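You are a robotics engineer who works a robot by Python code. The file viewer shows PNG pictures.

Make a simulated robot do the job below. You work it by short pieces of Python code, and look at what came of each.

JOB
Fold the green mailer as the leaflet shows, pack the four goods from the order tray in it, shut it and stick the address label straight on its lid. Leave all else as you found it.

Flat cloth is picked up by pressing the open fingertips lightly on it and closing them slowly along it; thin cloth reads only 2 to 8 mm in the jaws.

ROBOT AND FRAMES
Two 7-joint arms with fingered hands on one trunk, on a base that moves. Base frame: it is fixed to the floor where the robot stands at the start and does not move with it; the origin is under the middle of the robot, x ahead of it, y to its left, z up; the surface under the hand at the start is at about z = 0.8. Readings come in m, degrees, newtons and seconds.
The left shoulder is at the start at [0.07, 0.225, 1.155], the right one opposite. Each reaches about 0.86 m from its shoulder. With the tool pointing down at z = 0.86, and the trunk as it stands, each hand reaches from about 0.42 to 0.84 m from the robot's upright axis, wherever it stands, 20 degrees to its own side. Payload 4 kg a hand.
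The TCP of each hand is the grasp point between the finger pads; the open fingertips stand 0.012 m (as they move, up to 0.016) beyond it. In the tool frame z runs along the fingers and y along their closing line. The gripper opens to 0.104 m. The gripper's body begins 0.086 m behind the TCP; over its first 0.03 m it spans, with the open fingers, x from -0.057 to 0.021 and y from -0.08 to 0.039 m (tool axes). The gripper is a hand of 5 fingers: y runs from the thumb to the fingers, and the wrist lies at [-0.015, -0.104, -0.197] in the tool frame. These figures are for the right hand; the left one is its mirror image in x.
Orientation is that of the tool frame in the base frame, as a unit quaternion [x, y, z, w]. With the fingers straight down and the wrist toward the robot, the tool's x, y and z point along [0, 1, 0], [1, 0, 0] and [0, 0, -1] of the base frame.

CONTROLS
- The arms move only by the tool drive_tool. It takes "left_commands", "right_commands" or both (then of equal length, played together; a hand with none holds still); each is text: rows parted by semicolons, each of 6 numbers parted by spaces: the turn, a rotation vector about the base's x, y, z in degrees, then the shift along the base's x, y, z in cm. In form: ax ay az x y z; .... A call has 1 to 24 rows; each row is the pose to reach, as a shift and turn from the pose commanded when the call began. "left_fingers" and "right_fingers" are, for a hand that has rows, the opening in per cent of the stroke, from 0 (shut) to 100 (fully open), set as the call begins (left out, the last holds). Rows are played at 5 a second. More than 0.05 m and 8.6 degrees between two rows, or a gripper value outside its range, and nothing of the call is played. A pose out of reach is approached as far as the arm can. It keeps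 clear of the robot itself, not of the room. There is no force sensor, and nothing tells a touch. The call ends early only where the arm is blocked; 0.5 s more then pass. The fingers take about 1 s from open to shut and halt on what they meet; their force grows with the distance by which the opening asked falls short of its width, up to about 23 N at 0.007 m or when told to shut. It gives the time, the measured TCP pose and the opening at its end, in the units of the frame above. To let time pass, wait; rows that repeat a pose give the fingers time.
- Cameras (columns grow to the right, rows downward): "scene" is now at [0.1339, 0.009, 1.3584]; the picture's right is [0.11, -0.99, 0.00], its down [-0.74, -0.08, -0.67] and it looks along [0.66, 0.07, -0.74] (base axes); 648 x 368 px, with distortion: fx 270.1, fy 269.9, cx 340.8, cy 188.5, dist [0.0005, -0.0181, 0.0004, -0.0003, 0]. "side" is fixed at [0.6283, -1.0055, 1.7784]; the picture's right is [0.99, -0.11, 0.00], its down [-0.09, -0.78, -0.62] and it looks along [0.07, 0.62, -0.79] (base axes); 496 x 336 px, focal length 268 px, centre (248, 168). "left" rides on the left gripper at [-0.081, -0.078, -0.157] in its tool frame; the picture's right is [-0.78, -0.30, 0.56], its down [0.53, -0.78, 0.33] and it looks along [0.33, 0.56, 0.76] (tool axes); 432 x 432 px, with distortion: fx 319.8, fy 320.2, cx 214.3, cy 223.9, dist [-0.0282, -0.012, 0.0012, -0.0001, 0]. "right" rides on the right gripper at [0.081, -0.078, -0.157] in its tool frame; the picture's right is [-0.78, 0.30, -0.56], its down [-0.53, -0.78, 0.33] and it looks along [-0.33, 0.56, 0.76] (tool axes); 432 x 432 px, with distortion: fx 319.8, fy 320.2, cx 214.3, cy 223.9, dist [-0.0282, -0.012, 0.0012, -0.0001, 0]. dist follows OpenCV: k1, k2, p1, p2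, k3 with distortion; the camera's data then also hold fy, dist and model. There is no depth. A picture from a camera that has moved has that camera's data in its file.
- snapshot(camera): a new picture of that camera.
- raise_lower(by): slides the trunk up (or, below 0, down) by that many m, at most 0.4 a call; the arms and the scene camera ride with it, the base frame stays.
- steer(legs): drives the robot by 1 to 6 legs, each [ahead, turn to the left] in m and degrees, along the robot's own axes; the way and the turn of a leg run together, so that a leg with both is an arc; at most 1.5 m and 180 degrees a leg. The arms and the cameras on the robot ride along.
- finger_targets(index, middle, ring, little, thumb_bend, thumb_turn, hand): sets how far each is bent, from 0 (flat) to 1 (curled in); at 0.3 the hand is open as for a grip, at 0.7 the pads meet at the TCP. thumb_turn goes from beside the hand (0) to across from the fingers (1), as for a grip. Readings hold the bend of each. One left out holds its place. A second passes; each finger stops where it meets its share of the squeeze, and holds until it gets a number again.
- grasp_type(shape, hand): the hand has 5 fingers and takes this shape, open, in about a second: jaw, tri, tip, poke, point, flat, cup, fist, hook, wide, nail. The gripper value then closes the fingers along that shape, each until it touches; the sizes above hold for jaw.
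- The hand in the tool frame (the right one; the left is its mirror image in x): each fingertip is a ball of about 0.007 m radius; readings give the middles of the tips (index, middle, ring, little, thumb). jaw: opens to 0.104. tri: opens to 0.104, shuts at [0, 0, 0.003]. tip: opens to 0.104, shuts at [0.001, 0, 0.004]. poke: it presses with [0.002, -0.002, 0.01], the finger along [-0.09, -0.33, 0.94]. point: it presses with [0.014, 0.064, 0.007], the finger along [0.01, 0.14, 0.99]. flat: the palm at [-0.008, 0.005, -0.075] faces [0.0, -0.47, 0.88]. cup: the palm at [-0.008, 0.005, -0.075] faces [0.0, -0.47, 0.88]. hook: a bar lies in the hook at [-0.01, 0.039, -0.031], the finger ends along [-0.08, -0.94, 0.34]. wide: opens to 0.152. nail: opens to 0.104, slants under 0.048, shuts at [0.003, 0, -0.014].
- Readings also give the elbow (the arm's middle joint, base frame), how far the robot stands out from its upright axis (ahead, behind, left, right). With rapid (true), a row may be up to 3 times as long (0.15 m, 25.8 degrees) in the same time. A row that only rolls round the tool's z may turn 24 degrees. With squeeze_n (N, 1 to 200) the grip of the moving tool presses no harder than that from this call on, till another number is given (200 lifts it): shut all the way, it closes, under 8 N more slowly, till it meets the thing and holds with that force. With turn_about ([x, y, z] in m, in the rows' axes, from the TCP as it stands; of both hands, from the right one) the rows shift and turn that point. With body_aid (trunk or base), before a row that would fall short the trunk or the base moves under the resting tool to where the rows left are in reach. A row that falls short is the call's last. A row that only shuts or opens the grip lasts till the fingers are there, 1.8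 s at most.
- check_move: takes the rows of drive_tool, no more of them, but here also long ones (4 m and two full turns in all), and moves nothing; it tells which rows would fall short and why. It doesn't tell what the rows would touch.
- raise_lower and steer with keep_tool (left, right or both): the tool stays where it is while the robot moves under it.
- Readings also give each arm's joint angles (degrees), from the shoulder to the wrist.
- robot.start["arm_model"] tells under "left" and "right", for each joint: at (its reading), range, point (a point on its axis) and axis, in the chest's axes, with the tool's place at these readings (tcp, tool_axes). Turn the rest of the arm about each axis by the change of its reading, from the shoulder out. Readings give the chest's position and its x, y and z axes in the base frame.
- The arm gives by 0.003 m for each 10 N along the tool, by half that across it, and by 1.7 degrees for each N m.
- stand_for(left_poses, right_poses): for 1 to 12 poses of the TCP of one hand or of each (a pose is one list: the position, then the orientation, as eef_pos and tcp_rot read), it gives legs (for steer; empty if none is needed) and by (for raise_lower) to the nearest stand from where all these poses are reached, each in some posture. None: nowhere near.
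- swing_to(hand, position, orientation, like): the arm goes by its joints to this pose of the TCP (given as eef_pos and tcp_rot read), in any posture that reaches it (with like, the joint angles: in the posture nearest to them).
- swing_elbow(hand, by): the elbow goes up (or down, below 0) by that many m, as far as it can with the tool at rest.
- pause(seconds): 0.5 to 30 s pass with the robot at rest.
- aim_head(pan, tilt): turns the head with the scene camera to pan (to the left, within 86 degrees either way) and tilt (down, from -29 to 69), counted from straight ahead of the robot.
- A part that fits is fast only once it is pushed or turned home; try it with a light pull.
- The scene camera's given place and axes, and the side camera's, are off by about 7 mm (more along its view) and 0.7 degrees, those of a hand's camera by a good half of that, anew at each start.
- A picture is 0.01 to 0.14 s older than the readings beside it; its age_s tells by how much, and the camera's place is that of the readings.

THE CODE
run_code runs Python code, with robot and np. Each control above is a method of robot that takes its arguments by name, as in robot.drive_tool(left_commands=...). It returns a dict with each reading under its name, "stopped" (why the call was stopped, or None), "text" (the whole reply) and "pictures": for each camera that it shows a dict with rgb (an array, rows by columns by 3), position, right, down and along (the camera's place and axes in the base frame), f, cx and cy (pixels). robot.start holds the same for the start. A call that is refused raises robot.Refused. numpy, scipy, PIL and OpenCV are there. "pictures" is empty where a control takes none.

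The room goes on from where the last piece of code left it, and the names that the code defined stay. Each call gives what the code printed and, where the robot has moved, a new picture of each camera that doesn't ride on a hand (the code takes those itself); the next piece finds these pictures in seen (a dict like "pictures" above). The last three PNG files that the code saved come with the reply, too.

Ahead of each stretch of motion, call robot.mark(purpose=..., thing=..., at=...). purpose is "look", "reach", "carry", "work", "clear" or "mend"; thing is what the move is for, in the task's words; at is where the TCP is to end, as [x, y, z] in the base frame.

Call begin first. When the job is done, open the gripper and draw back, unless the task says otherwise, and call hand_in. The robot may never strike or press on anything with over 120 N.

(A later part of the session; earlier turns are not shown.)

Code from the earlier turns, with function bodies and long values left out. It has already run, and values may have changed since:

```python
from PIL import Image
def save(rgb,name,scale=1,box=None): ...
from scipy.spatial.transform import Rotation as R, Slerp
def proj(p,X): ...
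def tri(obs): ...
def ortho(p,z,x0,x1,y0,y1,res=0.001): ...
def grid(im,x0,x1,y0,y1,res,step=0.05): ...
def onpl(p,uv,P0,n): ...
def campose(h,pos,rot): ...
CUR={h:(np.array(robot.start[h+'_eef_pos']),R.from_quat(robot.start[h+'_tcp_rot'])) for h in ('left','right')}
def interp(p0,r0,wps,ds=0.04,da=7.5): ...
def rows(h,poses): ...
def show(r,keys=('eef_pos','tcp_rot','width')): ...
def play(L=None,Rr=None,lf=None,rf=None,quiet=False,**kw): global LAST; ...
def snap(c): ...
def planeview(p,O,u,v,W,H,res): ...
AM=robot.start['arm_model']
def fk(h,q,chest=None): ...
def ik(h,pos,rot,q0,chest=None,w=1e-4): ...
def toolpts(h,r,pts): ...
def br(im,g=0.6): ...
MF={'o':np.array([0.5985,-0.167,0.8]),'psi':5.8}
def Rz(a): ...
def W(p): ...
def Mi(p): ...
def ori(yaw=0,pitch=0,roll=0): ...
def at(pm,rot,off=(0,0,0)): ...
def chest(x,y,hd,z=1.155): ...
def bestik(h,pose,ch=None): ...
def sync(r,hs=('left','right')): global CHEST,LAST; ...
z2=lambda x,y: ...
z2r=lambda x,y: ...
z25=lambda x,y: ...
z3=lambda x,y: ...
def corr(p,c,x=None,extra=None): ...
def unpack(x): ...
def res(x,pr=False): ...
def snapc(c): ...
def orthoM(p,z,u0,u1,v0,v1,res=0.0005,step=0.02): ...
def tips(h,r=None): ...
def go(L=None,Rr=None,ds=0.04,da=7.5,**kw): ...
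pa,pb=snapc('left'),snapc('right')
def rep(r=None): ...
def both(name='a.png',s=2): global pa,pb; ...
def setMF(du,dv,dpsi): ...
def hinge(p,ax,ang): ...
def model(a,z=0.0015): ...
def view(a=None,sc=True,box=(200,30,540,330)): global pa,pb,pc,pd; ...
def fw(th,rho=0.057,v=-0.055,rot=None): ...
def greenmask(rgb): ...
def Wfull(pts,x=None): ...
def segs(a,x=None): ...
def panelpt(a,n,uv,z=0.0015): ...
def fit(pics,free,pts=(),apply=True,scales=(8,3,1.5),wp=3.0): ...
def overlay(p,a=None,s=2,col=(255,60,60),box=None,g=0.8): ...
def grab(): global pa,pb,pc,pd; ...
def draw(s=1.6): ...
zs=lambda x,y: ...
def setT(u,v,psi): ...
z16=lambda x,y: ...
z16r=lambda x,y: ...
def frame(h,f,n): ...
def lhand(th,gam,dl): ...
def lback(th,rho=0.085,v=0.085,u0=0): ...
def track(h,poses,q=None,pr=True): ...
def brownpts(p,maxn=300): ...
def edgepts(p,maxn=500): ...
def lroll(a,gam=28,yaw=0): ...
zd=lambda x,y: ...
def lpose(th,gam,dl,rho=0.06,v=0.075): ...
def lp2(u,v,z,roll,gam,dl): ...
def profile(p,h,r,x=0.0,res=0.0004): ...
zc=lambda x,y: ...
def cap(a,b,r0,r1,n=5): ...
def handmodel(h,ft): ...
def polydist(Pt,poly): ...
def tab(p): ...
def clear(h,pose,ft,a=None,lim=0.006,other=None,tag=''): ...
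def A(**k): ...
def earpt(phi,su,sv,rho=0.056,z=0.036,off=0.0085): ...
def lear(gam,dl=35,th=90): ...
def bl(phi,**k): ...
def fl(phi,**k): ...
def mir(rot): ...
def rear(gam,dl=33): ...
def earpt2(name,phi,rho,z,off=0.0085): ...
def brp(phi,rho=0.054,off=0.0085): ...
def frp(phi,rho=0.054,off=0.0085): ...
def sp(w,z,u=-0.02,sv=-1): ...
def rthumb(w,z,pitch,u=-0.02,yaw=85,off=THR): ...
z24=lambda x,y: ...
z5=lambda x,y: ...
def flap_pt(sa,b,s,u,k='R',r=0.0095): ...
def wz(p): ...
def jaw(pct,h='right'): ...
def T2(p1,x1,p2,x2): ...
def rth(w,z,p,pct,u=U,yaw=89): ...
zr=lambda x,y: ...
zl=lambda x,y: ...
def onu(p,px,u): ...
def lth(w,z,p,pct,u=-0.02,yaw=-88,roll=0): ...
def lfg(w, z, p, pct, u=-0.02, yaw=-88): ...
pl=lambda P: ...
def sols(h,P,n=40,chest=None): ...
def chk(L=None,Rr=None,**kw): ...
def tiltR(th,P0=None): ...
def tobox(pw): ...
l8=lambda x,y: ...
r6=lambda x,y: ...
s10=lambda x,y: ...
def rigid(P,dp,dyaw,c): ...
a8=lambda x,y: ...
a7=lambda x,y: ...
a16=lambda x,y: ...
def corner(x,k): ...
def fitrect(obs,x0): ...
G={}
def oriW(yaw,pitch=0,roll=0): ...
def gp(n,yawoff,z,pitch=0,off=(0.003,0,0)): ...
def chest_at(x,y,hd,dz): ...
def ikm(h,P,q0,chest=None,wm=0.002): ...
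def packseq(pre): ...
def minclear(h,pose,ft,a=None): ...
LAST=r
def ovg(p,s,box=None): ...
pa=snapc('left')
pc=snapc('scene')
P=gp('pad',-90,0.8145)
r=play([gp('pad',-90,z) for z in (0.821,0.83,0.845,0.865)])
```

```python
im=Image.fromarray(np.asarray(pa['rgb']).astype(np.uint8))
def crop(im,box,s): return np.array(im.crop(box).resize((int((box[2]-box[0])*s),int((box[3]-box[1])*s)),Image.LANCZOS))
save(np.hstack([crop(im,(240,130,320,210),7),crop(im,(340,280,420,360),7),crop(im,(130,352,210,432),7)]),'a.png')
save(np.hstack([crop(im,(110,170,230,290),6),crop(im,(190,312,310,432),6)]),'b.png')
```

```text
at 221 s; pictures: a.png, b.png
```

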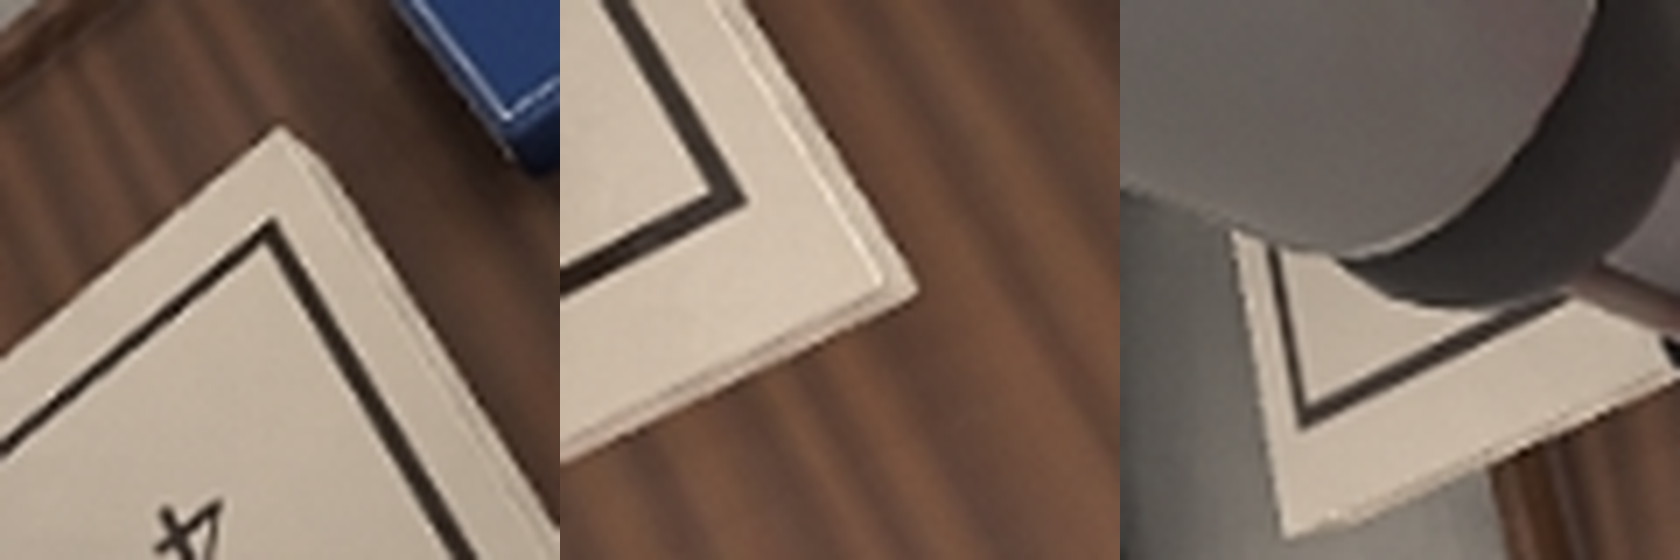

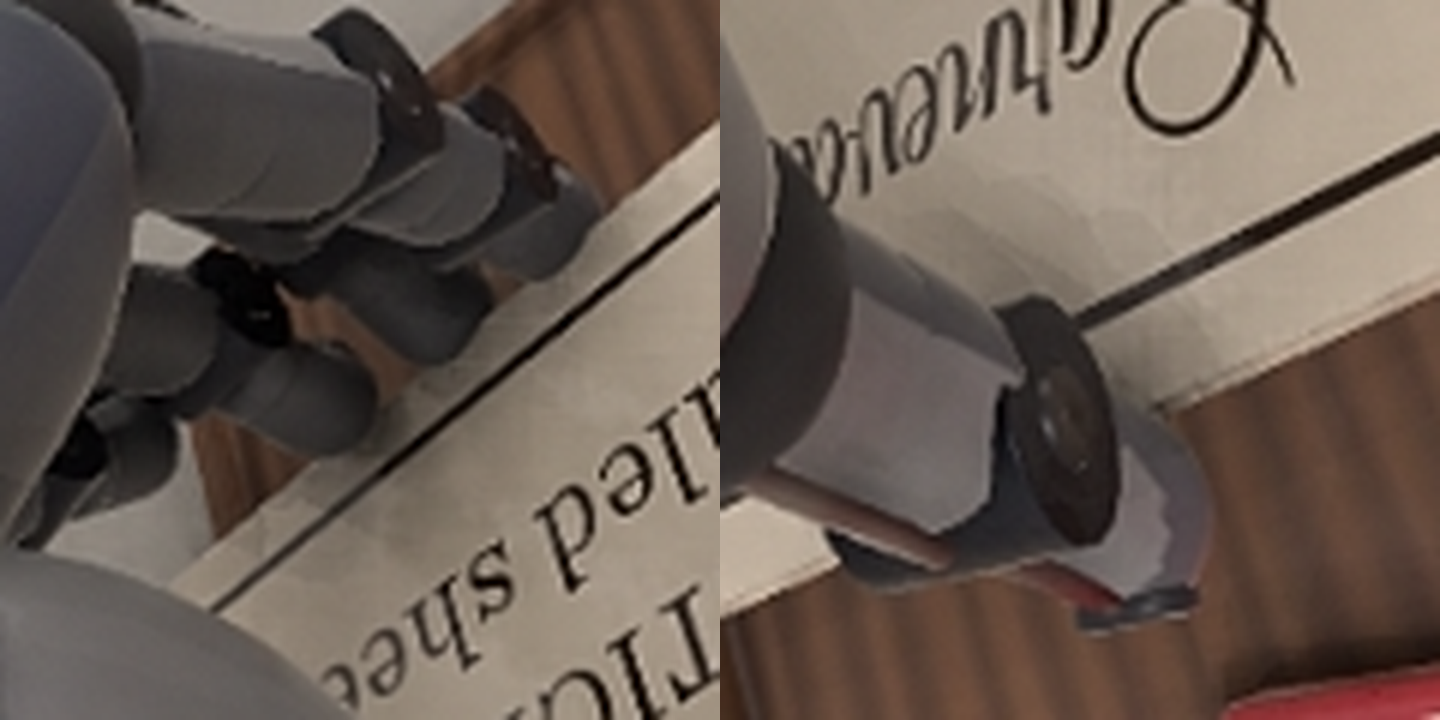

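```python
from scipy.optimize import least_squares
tp=np.array(LAST['left_eef_pos']); tr=R.from_quat(LAST['left_tcp_rot'])
Lx,Ly=0.148,0.105
def padpts(x,l): return tp+tr.apply(x[:3]+R.from_rotvec(x[3:6]).apply(l))
def res(x):
    l=np.array([[-Lx/2,Ly/2,0],[-Lx/2,-Ly/2,0],[Lx/2,-Ly/2,0],[Lx/2,Ly/2,0]])
    uv=proj(pa,padpts(x,l))+0.5
    o=np.array([[279.7,148.1],[386.4,320],[153.3,428.1]])
    d=uv[3]-uv[0]; n=np.array([-d[1],d[0]])/np.linalg.norm(d)
    return np.r_[(uv[:3]-o).ravel(),(np.array([136.7,267.5])-uv[0])@n]
s=least_squares(res,np.array([0.003,0,0,0,0,0])); print(s.x[:3]*1000,np.degrees(s.x[3:]),s.fun.round(1))
l=np.array([[-Lx/2,Ly/2,0],[-Lx/2,-Ly/2,0],[Lx/2,-Ly/2,0],[Lx/2,Ly/2,0]])
print((s.x[:3]+R.from_rotvec(s.x[3:6]).apply(l))*1000)
L=interp(*CUR['left'],[at((-0.03,0.25,0.125),ori(-50,0)),at((-0.003,0,0.12),ori(0,0))],0.045,8)
print(len(L)); 
for p in L[::2]:
    c=p[0]+p[1].apply(s.x[:3]+R.from_rotvec(s.x[3:6]).apply(l)+[0,0,0.009]); print(np.round(Mi(c)*1000).astype(int).tolist())
```

```text
[3.873  0.4401 4.5636] [-0.2469 -6.0725 -0.1065] [ 0.1 -0.  -0.1 -0.   0.1  0.1 -0.1]
[[-69.6022  53.0599  -3.4856]
 [-69.821  -51.9389  -3.0442]
 [ 77.3482 -52.1798  12.6128]
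 [ 77.567   52.8191  12.1715]]
14
[[-100, 442, 68], [-123, 544, 68], [21, 576, 52], [43, 474, 52]]
[[-84, 347, 85], [-123, 445, 85], [13, 499, 69], [52, 402, 70]]
[[-67, 255, 102], [-121, 345, 102], [5, 421, 86], [59, 331, 87]]
[[-49, 165, 119], [-117, 245, 119], [-4, 340, 103], [63, 259, 104]]
[[-20, 91, 118], [-105, 152, 118], [-20, 272, 102], [66, 211, 102]]
[[9, 23, 117], [-88, 61, 116], [-35, 198, 101], [63, 160, 101]]
[[37, -40, 115], [-67, -27, 115], [-49, 119, 99], [55, 106, 100]]
at 221 s; pictures: none, as the robot has not moved
```

```python
robot.mark(purpose='carry',thing='practice pad',at=at((-0.003,0,0.014),ori(0,0))[0].tolist())
r=go([at((-0.03,0.25,0.125),ori(-50,0)),at((-0.003,0.01,0.115),ori(-3,0)),at((-0.003,-0.003,0.095),ori(0,0))],ds=0.04,da=7.5)
print(r['left_width'],r['left_bend']); rep(r)
grab(); draw()
```

```text
t 224.5 stopped None
  left [ 0.5579 -0.1682  0.8941] err mm [-0.5 -0.5 -0.9] deg [0.3 0.2 0. ] w 0.0837 q [52.1, 9.8, -75.1, 98.3, 16.2, -98.2, 82.5]
  right [ 0.5194 -0.4064  0.9621] err mm [ 0.2 -1.2  1. ] deg [ 0.  -0.3  0.1] w 0.1013 q [54.2, 51.3, -49.5, 79.1, 106.4, -85.7, -75.7]
0.0837 [0.38, 0.38, 0.38, 0.38, 0.38, 0.98]
left tips M [[45.1, -9.2, 90.3], [44.9, 7.2, 90.0], [-52.8, -3.6, 91.6]] tool [[-5.7, 48.6, 3.6], [10.7, 48.4, 3.9], [0.0, -49.4, 2.7]] [0.38, 0.38, 0.38, 0.38, 0.38, 0.98]
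right tips M [[-21.8, -186.4, 163.0], [-4.4, -185.3, 162.6], [-23.9, -302.2, 155.6]] tool [[5.6, 57.5, 3.1], [-11.7, 59.8, 3.8], [-0.1, -58.4, 2.4]] [0.31, 0.3, 0.3, 0.3, 0.3, 0.97]
at 224 s; pictures: scene, side, a.png, b.png
```

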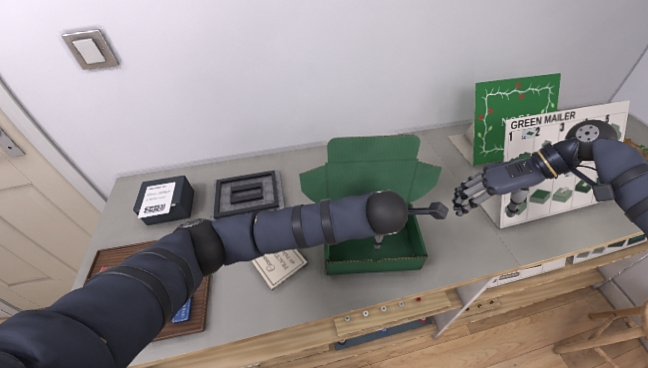

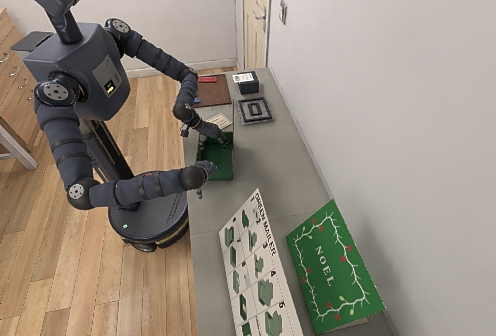

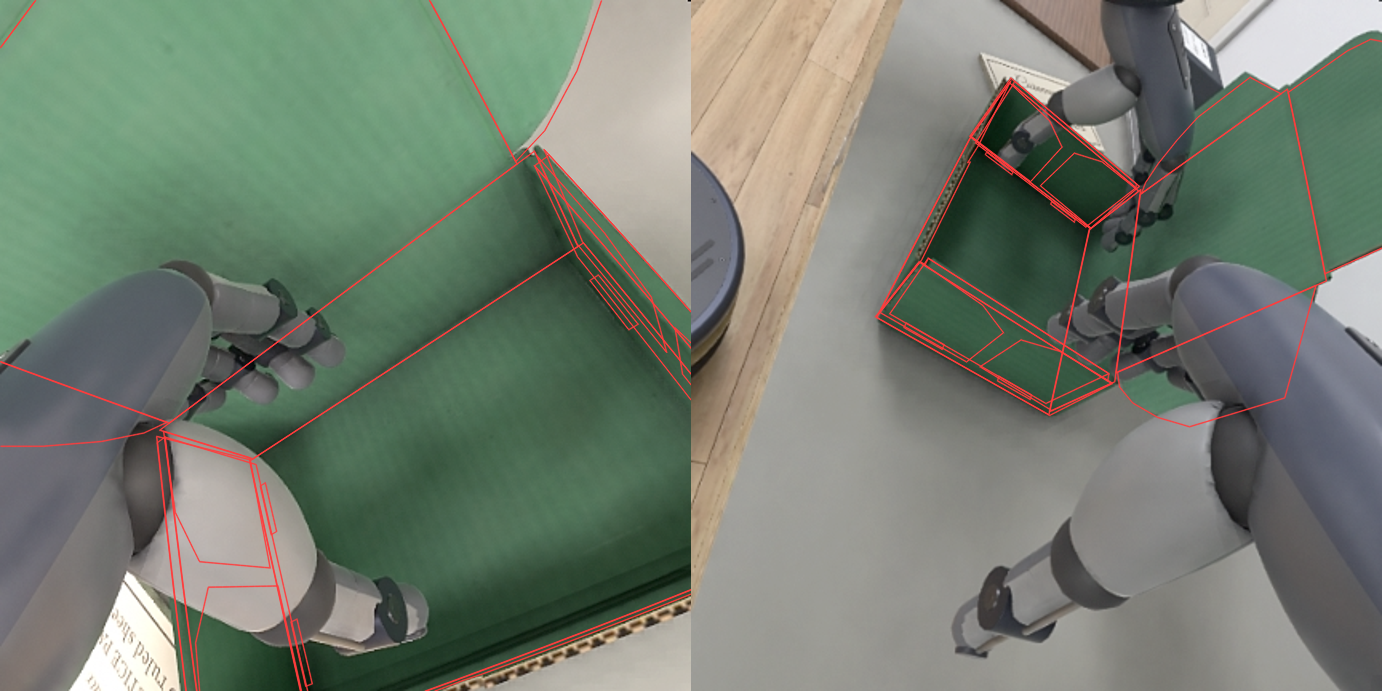

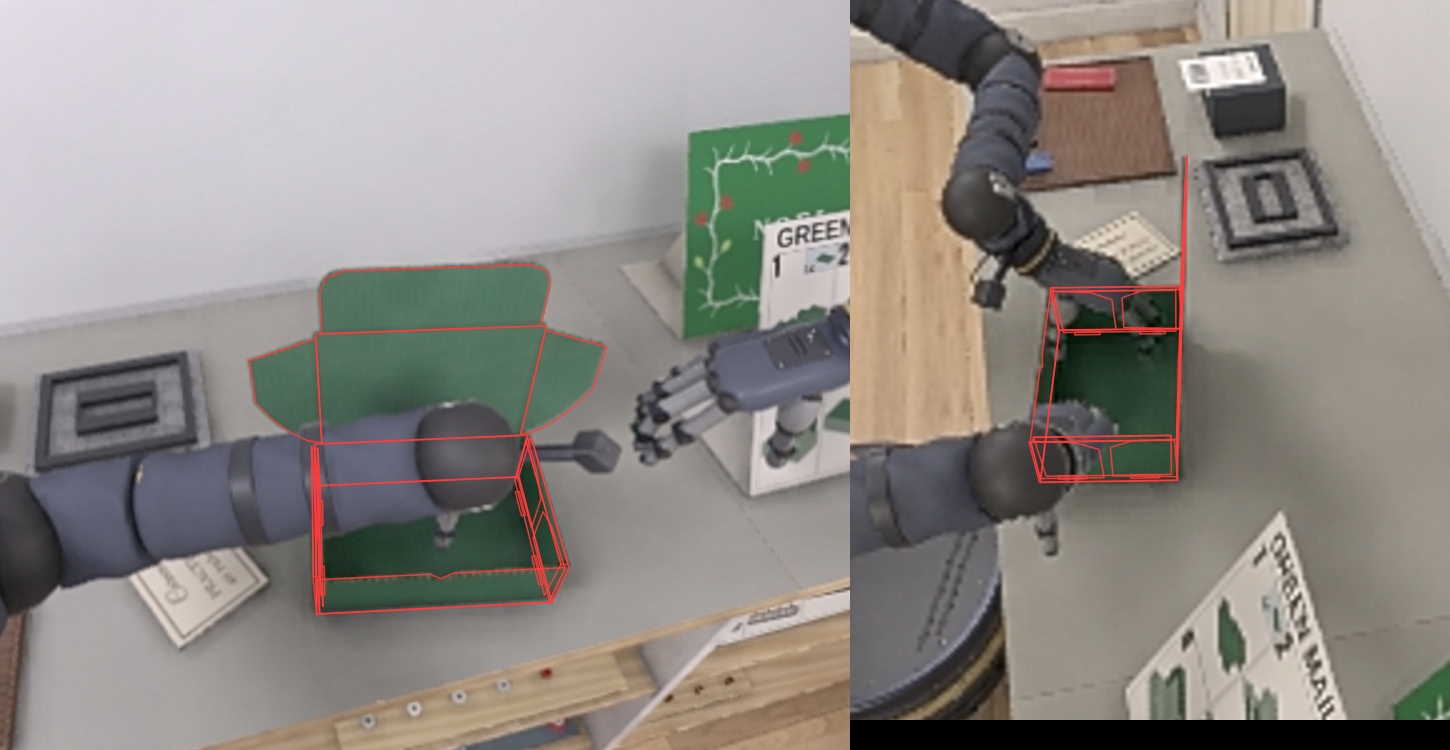

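```python
tp=np.array(LAST['left_eef_pos']); tr=R.from_quat(LAST['left_tcp_rot'])
def res(x):
    l=np.array([[-Lx/2,Ly/2,0],[-Lx/2,-Ly/2,0],[Lx/2,-Ly/2,0],[Lx/2,Ly/2,0],[-Lx/2,Ly/2,x[6]],[-Lx/2,-Ly/2,x[6]]])
    uv=proj(pa,padpts(x,l))+0.5
    o=np.array([[279.7,148.1],[386.4,320],[153.3,428.1]])
    d=uv[3]-uv[0]; n=np.array([-d[1],d[0]])/np.linalg.norm(d)
    return np.r_[(uv[:3]-o).ravel(),(np.array([136.7,267.5])-uv[0])@n,(uv[4:]-[[285.7,153.6],[391.1,321.3]]).ravel()]
s=least_squares(res,np.array([0.003,0,0,0,0,0,0.006])); print(s.x[:3]*1000,np.degrees(s.x[3:6]),s.x[6],s.fun.round(1))
# pad flat on the floor, before lifting
def res2(x):
    xx=np.r_[x[:3],np.radians([0,0,x[3]])]
    l=np.array([[-Lx/2,Ly/2,0],[-Lx/2,-Ly/2,0],[Lx/2,-Ly/2,0],[Lx/2,Ly/2,0]])
    uv=proj(pa,padpts(xx,l))+0.5
    d=uv[3]-uv[0]; n=np.array([-d[1],d[0]])/np.linalg.norm(d)
    d2=uv[3]-uv[2]; n2=np.array([-d2[1],d2[0]])/np.linalg.norm(d2)
    return np.r_[(uv[:2]-[[286.5,155],[391,319.5]]).ravel(),(np.array([134,266])-uv[0])@n,(np.array([144,430])-uv[2])@n2]
s2=least_squares(res2,np.array([0.003,0,0,0])); print(s2.x,s2.fun.round(1))
imc=Image.fromarray(np.asarray(pc['rgb']).astype(np.uint8)); imd=Image.fromarray(np.asarray(pd['rgb']).astype(np.uint8)); imb=Image.fromarray(np.asarray(pb['rgb']).astype(np.uint8)); ima=Image.fromarray(np.asarray(pa['rgb']).astype(np.uint8))
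save(np.hstack([crop(imc,(240,230,320,300),10),crop(imd,(195,100,245,143.75),16)]),'a.png')
save(np.hstack([crop(imb,(170,20,290,120),7),crop(ima,(30,332,130,432),7)]),'b.png')
```

```text
[6.0281 1.114  2.8312] [-0.4133 -6.1059 -0.0857] 0.007563033085038673 [ 0.  -0.1  0.1  0.2  0.1  0.2 -0.1  0.3 -0.  -0.3 -0.3]
[ 0.0058  0.0008  0.0036 -0.6544] [-0.7  0.1  0.3  0.4 -0.8 -0.7]
at 224 s; pictures: a.png, b.png
```

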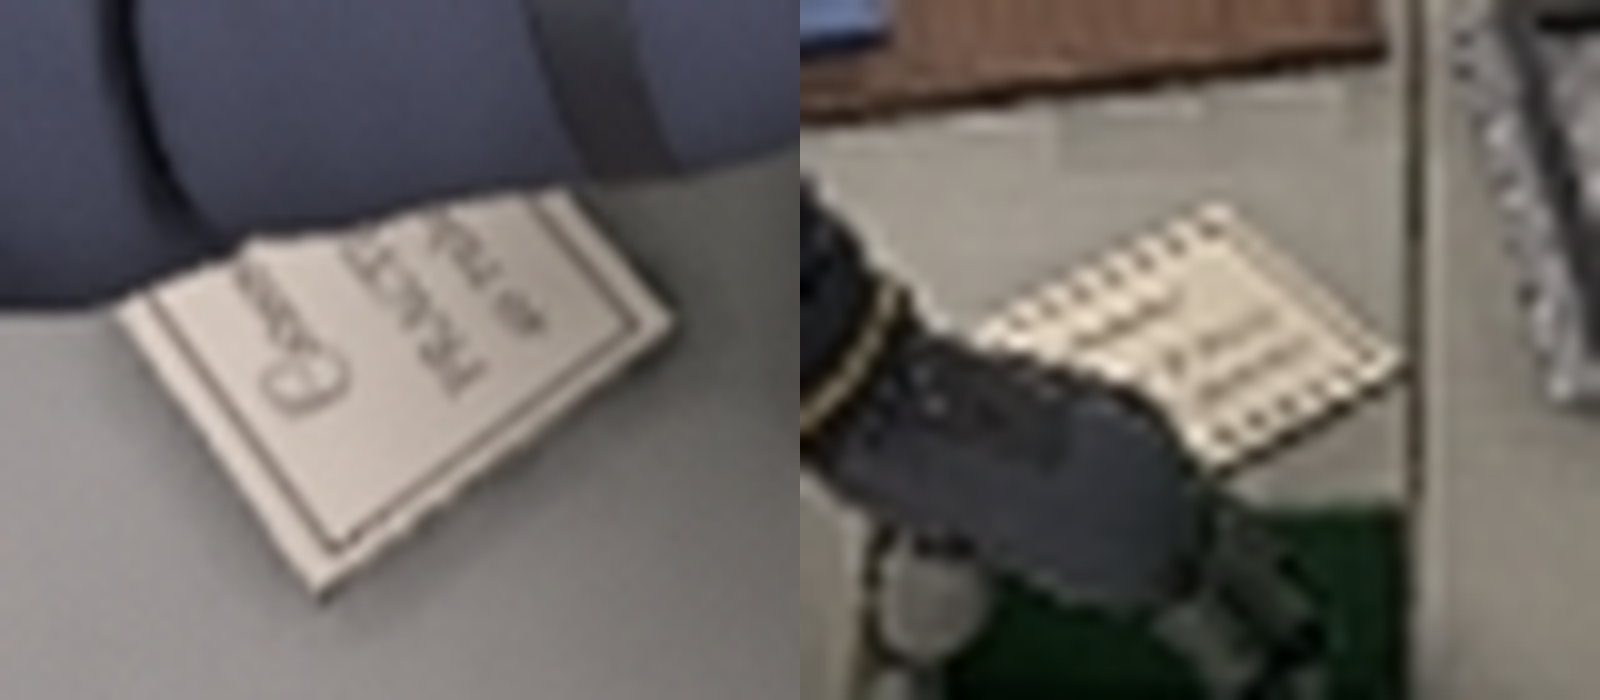

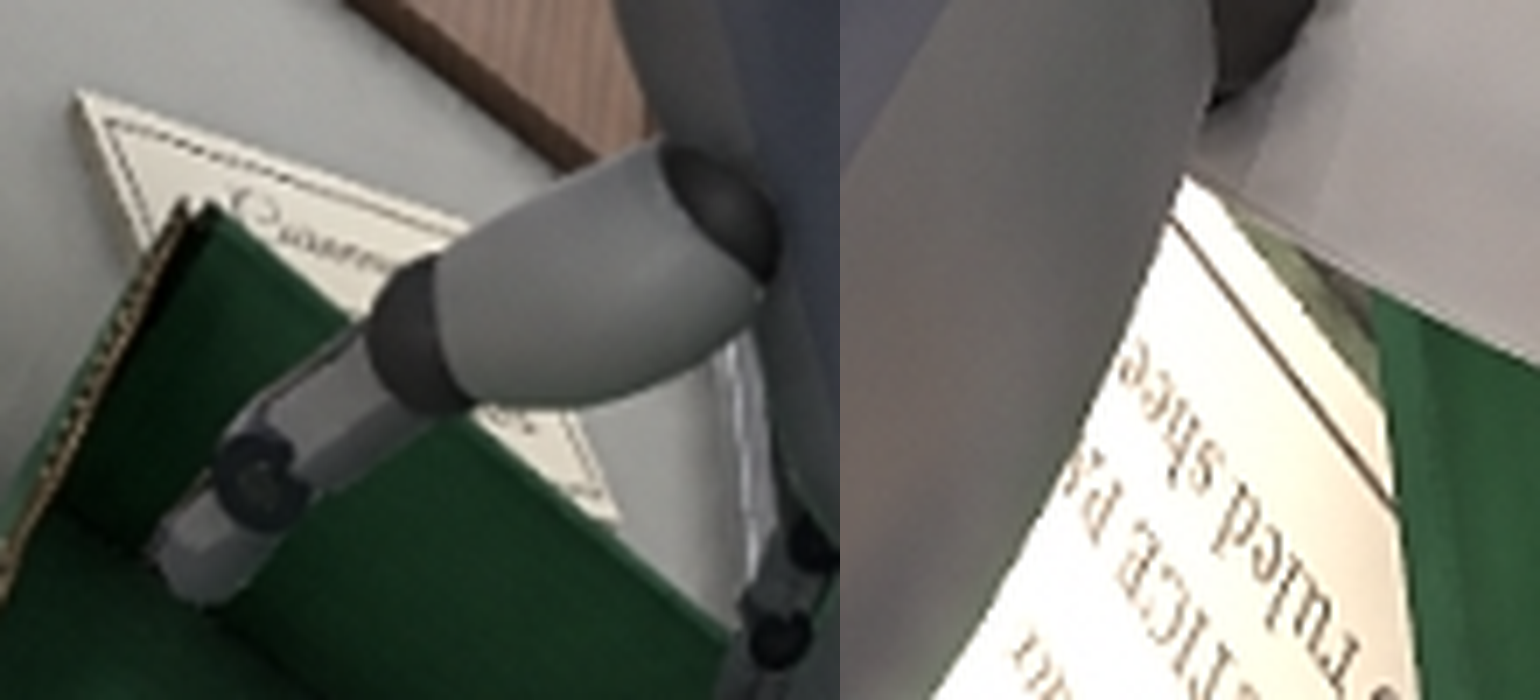

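```python
def gx(x): return np.array([x[0],x[1],x[2],0.148,0.105,0.8075,0.0075])
obs=[(pc,'NL',(272.0,288.8)),(pc,'NR',(307.5,261.5)),(pd,'FL',(220.9,112.4)),(pd,'FR',(233,122.4)),(pb,'NL',(181.1,32.9)),(pb,'FR',(258.9,94.3))]
f=lambda x:np.concatenate([proj(p,corner(gx(x),k))[0]+0.5-np.array(px) for p,k,px in obs])
s=least_squares(f,[0.58,0.07,35],x_scale=[.01,.01,1]); print(s.x,s.fun.round(1))
G['pad']=gx(s.x); print(Mi(np.array([corner(G['pad'],k) for k in('NL','NR','FR','FL')])).round(3), MF['psi'])
save(np.hstack([ovg(pa,2),ovg(pb,2)]),'a.png'); save(ovg(pc,4,(180,150,450,330)),'b.png')
```

```text
[ 0.5672  0.0898 34.1575] [ 0.5  1.   0.   0.8 -0.1  0.2 -0.5 -0.1  1.1  0.4  0.7 -0.3]
[[-0.108  0.248  0.007]
 [-0.042  0.167  0.007]
 [ 0.073  0.261  0.007]
 [ 0.006  0.342  0.007]] -5.2266866499804046
at 224 s; pictures: a.png, b.png
```

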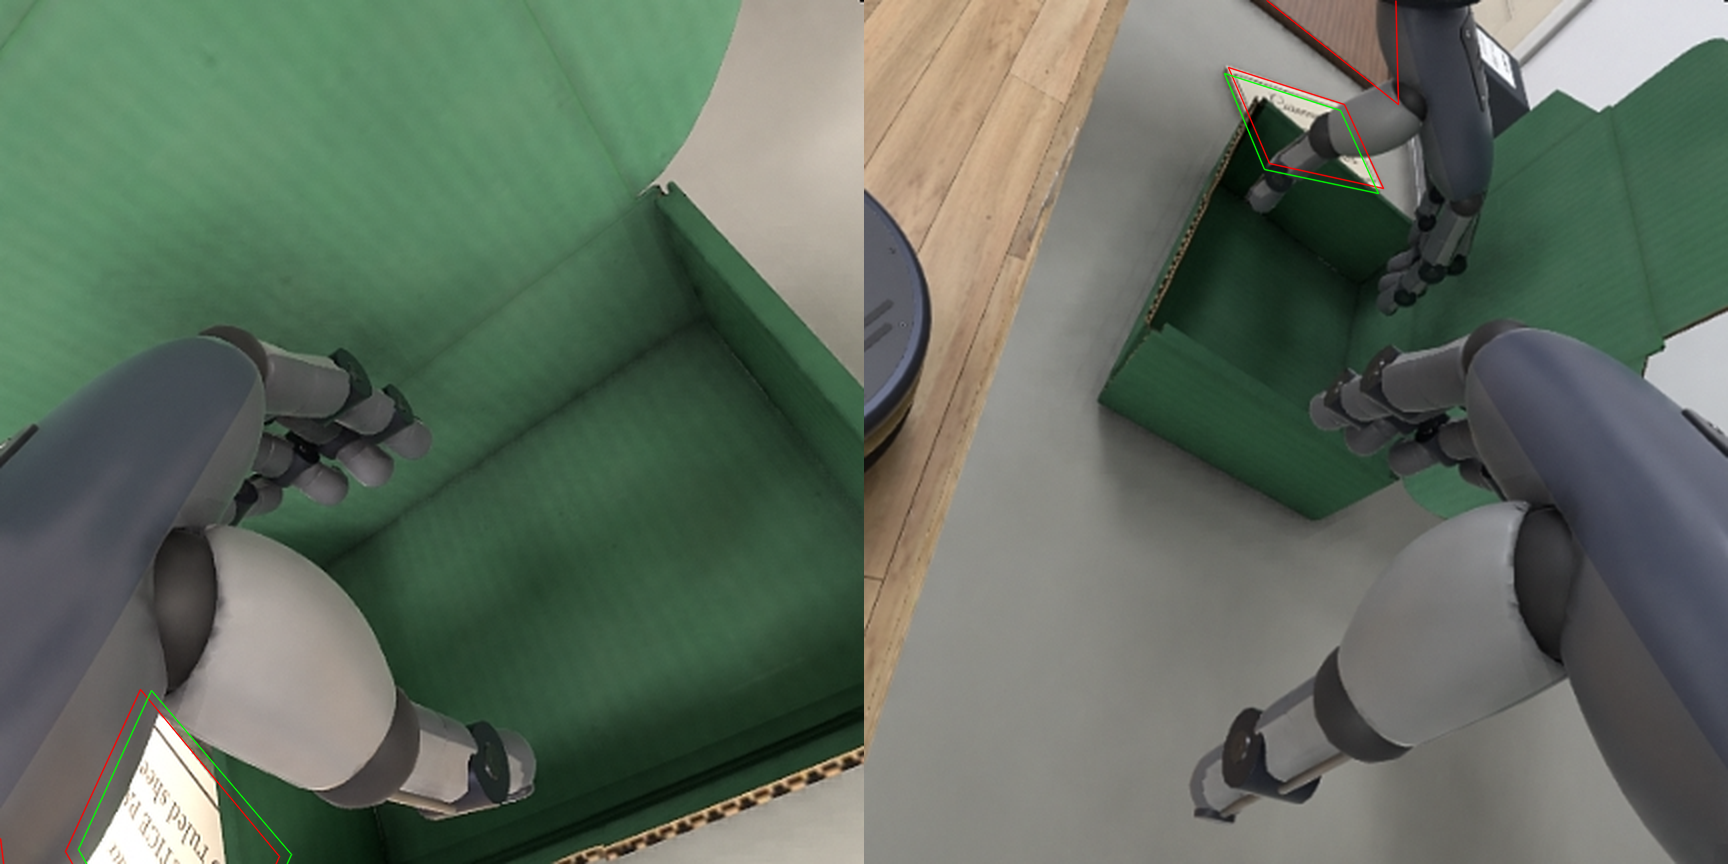

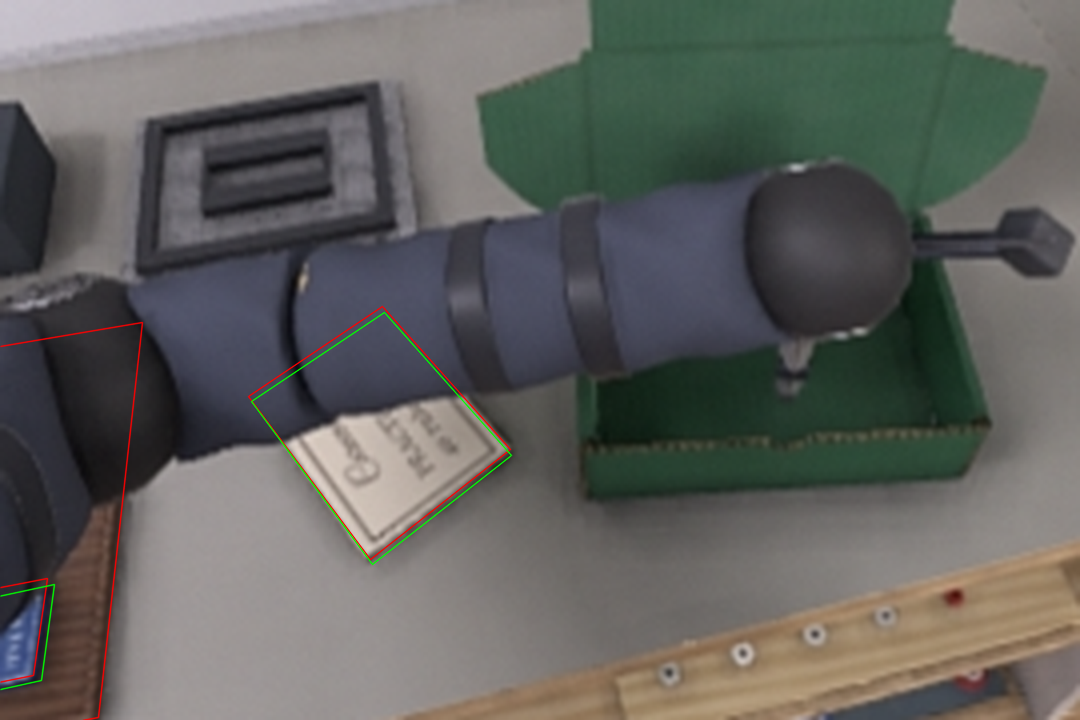

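```python
H=gp('pad',-90,0.84)
way=[at((-0.01,0.03,0.115),ori(-5,0)),at((-0.02,0.2,0.11),ori(-42,0)),H]
L=interp(*CUR['left'],way,0.04,7.5); print(len(L))
q=track('left',L)
chk(L)
WIDE=np.array([[-0.0061,0.0649,-0.0009],[0.0109,0.0661,-0.0012],[0.0267,0.0678,-0.0033],[0.0421,0.0618,-0.0221],[0.0006,-0.066,-0.0016]])
for i,p in enumerate(L): clear('left',p,WIDE,tag=str(i))
print(AM['left']['range'])
```

```text
9
[ 53  17 -74 107  19 -98  78] e0.000 elbow [-0.13  0.36  0.25] wrist [-0.113  0.054  0.312]
[ 52  25 -73 114  22 -91  72] e0.000 elbow [-0.13  0.41  0.26] wrist [-0.111  0.101  0.311]
[ 52  34 -73 118  26 -83  66] e0.000 elbow [-0.15  0.45  0.27] wrist [-0.107  0.147  0.31 ]
[ 51  43 -73 122  30 -75  58] e0.000 elbow [-0.16  0.5   0.29] wrist [-0.102  0.193  0.309]
[ 51  51 -72 123  36 -65  48] e0.000 elbow [-0.18  0.54  0.31] wrist [-0.095  0.238  0.308]
[ 52  59 -73 123  44 -55  36] e0.000 elbow [-0.2   0.57  0.33] wrist [-0.088  0.281  0.307]
[ 50  61 -75 121  46 -49  31] e0.000 elbow [-0.22  0.58  0.34] wrist [-0.083  0.302  0.284]
[ 48  63 -76 118  48 -42  24] e0.000 elbow [-0.23  0.59  0.34] wrist [-0.079  0.322  0.261]
[ 47  65 -79 114  51 -36  17] e0.000 elbow [-0.23  0.59  0.34] wrist [-0.075  0.343  0.237]
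every row is in reach
0 
1 
2 
3 
4 
5 
6 
7 
8 
[[-66.0, 170.0], [-23.0, 147.0], [-147.0, 147.0], [2.0, 144.0], [-164.0, 164.0], [-115.0, 115.0], [-172.0, 172.0]]
at 224 s; pictures: scene, side
```

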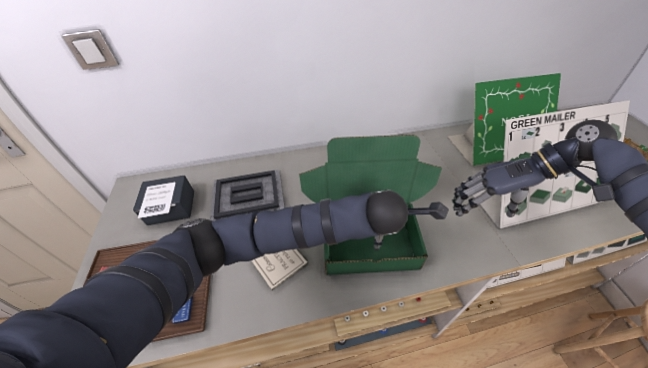

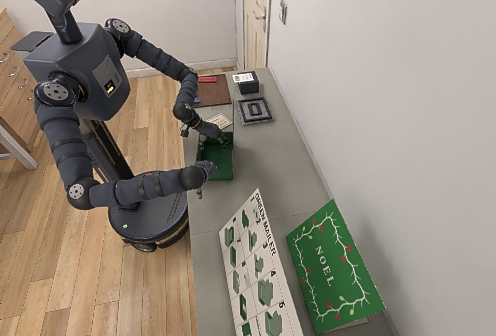

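```python
robot.mark(purpose='mend',thing='practice pad',at=gp('pad',-90,0.809)[0].tolist())
r=play(L,lf=79)
print(r['left_bend'],np.round(r['left_fingertips'],4))
grab()
ima=Image.fromarray(np.asarray(pa['rgb']).astype(np.uint8))
save(np.hstack([ovg(pa,2),crop(ima,(0,0,432,432),2)]),'a.png')
```

```text
t 226.9 stopped None
  left [0.5645 0.0877 0.8403] err mm [-0.3 -0.4  0.3] deg [-0.1 -0.   0.1] w 0.1212 q [47.4, 65.0, -78.9, 114.4, 51.1, -36.3, 17.2]
  right [ 0.5192 -0.4067  0.9618] err mm [ 0.  -1.5  0.7] deg [ 0.  -0.3  0.1] w 0.1013 q [54.1, 51.3, -49.5, 79.1, 106.4, -85.6, -75.8]
[0.26, 0.26, 0.25, 0.2, 0.01, 0.98] [[-0.0056  0.0676 -0.0015]
 [ 0.0115  0.0667 -0.0013]
 [ 0.0273  0.067  -0.0038]
 [ 0.0436  0.0655 -0.0252]
 [-0.0002 -0.0682 -0.0032]]
code141:14: RuntimeWarning: invalid value encountered in cast
  cv2.polylines(im,[np.round(uv).astype(np.int32)],True,(255,0,0) if not pre else (0,255,0),1,cv2.LINE_AA)
at 227 s; pictures: scene, side, a.png
```

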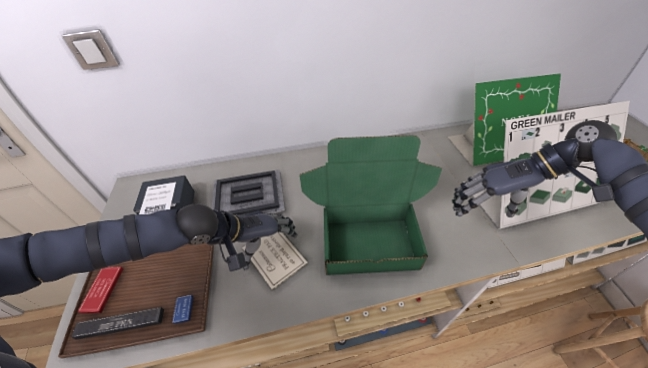

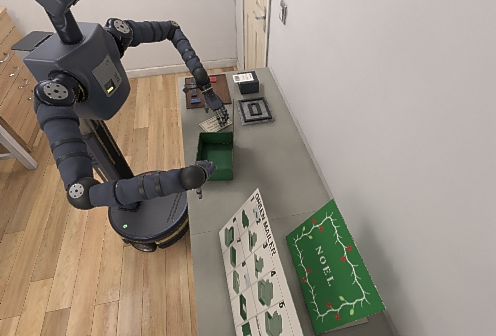

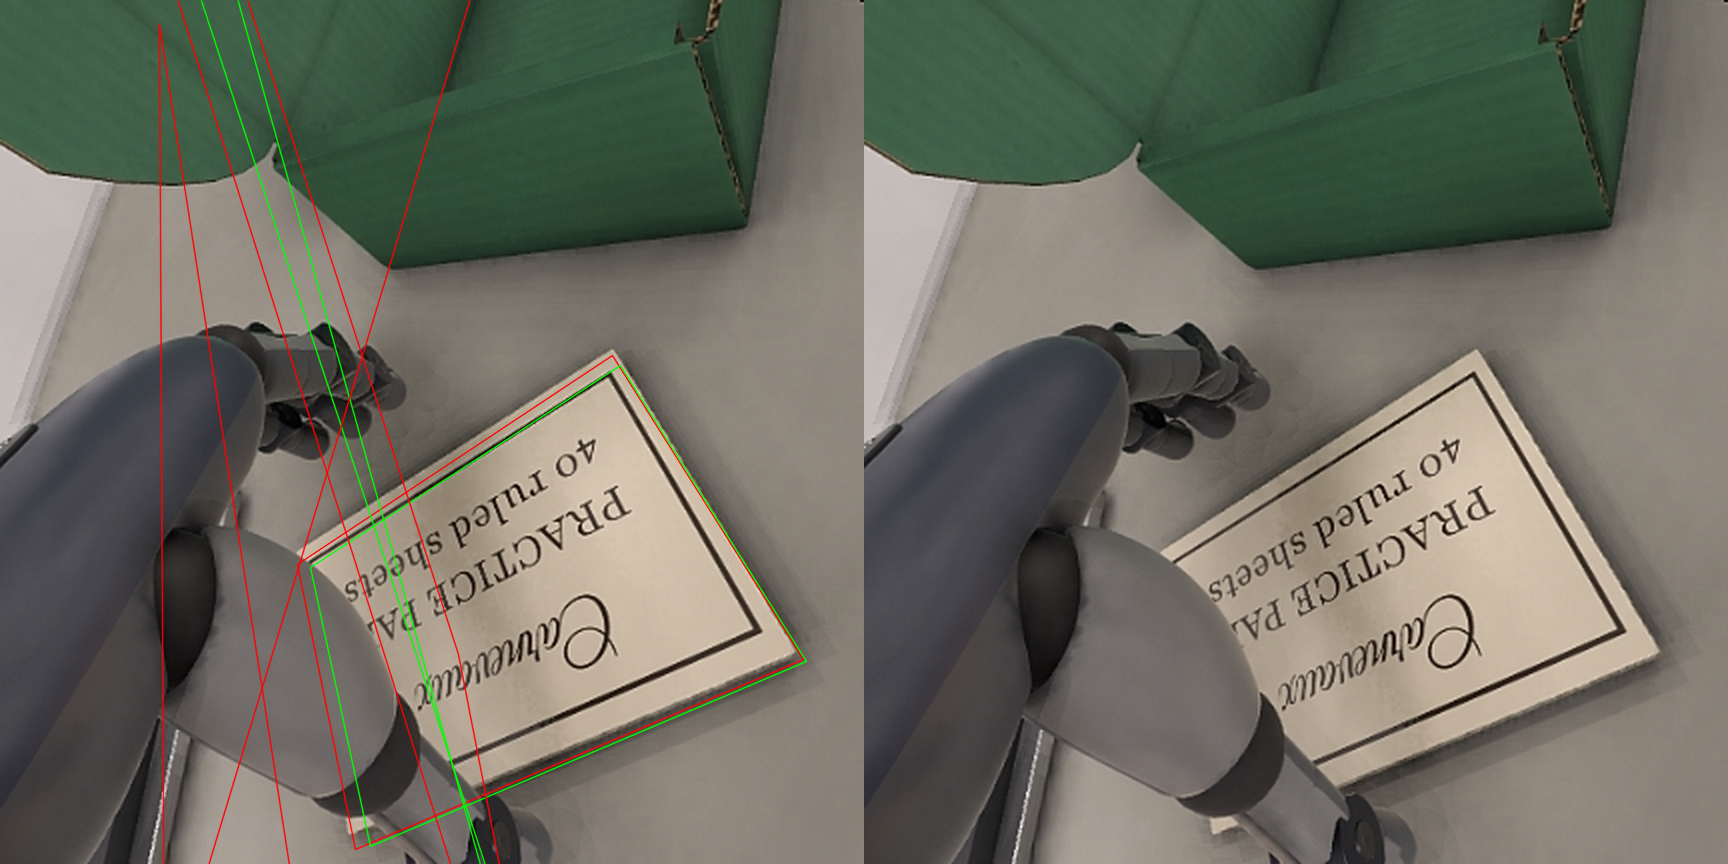

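```python
obs2=[(pa,'NR',(613/2,349/2)),(pa,'NL',(789/2,648/2)),(pa,'FL',(346/2,829/2))]
def gx2(x): return np.array([x[0],x[1],x[2],0.148,0.105,x[3],0.0075])
f=lambda x:np.concatenate([proj(p,corner(gx2(x),k))[0]+0.5-np.array(px) for p,k,px in obs2]+[[(x[3]-0.8075)*500]])
s=least_squares(f,[0.567,0.09,34,0.8075],x_scale=[.01,.01,1,.01]); print(s.x,s.fun.round(1))
G['pad']=gx2(s.x)
P=gp('pad',-90,0.8075,off=(0.001,0,0))
r=play([gp('pad',-90,0.822,off=(0.001,0,0)),P],lf=76,squeeze_n=7)
print(r['left_bend'],np.round(r['left_fingertips'],4)); print(toolpts('left',r,r['left_fingertips']).round(4))
grab()
ima=Image.fromarray(np.asarray(pa['rgb']).astype(np.uint8))
save(np.hstack([crop(ima,(0,0,432,432),2),crop(Image.fromarray(np.asarray(pc['rgb']).astype(np.uint8)),(220,200,328,308),8)]),'a.png')
```

```text
[ 0.5703  0.086  32.7164  0.8073] [-1.  -0.8  0.2  0.9  0.7 -0.4 -0.1]
t 227.8 stopped None
  left [0.5682 0.0868 0.8087] err mm [-1.3  1.4  1.2] deg [-0.2 -0.1  0. ] w 0.1182 q [45.5, 62.0, -80.3, 108.9, 51.2, -32.5, 13.5]
  right [ 0.5191 -0.4064  0.9621] err mm [-0.1 -1.2  1. ] deg [ 0.  -0.3  0.1] w 0.1013 q [54.1, 51.3, -49.5, 79.1, 106.4, -85.6, -75.8]
[0.3, 0.28, 0.26, 0.24, 0.38, 0.98] [[-0.0059  0.0618 -0.0002]
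 [ 0.0112  0.0641 -0.0001]
 [ 0.0271  0.0659 -0.0026]
 [ 0.0432  0.0623 -0.0222]
 [ 0.0004 -0.0597 -0.0018]]
[[0.5967 0.0316 0.8091]
 [0.6123 0.0389 0.809 ]
 [0.6266 0.046  0.8115]
 [0.6382 0.0578 0.8311]
 [0.5362 0.1372 0.8103]]
at 228 s; pictures: scene, side, a.png
```

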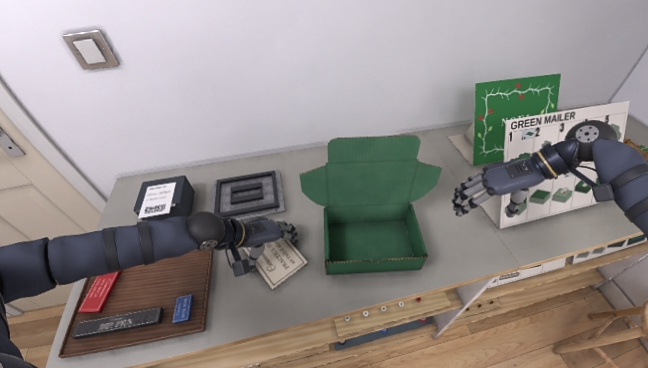

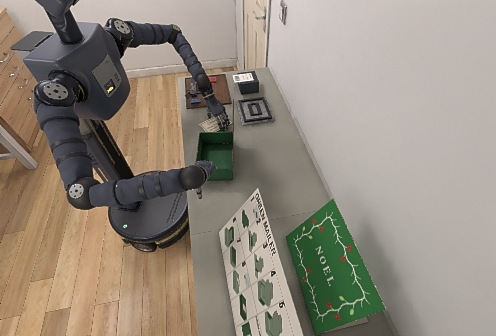

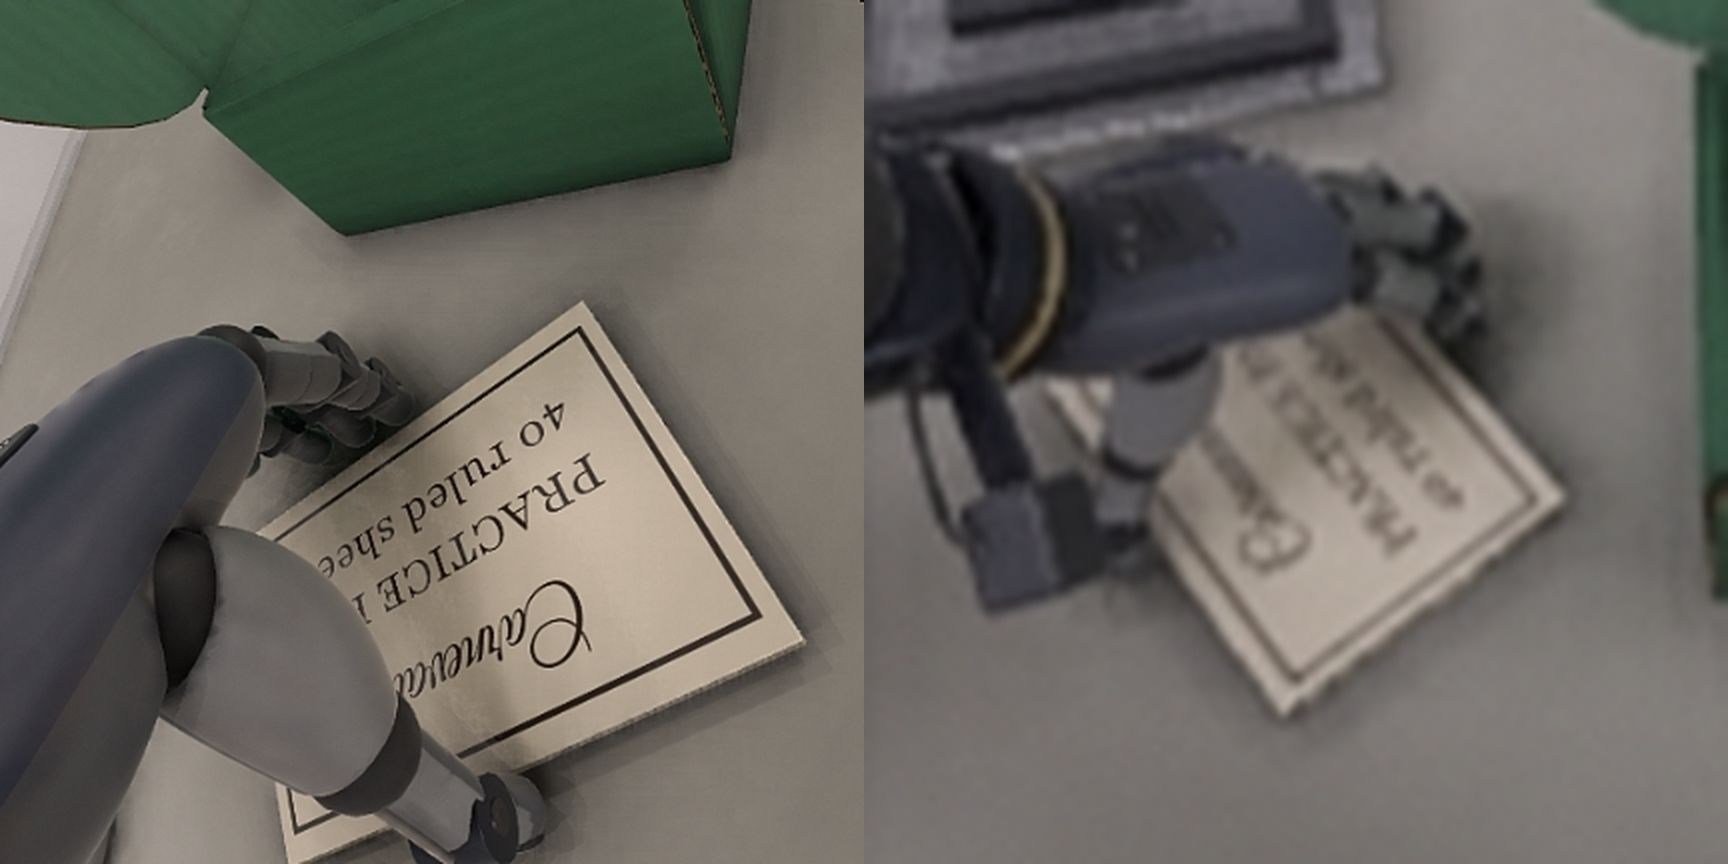

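```python
r=robot.finger_targets(index=0.6,middle=0.6,ring=0.28,little=0.28,thumb_bend=0.6,hand='left'); LAST=r
print(r['left_eef_pos'],r['left_width'],r['left_bend'],np.round(r['left_fingertips'],4)); print(toolpts('left',r,r['left_fingertips']).round(4))
grab(); p0=pa
ima=Image.fromarray(np.asarray(pa['rgb']).astype(np.uint8))
save(np.hstack([crop(ima,(0,0,432,432),2),crop(Image.fromarray(np.asarray(pc['rgb']).astype(np.uint8)),(220,200,328,308),8)]),'a.png')
```

```text
[0.5682, 0.0859, 0.8097] 0.1013 [0.3, 0.29, 0.28, 0.29, 0.36, 0.97] [[-0.0087  0.0599  0.0018]
 [ 0.0116  0.0606  0.0027]
 [ 0.0273  0.0625  0.0006]
 [ 0.0427  0.058  -0.0189]
 [-0.002  -0.056   0.0015]]
[[0.5933 0.0308 0.808 ]
 [0.6108 0.0412 0.8071]
 [0.625  0.0481 0.8092]
 [0.6355 0.0603 0.8287]
 [0.5362 0.1319 0.8081]]
at 229 s; pictures: scene, side, a.png
```

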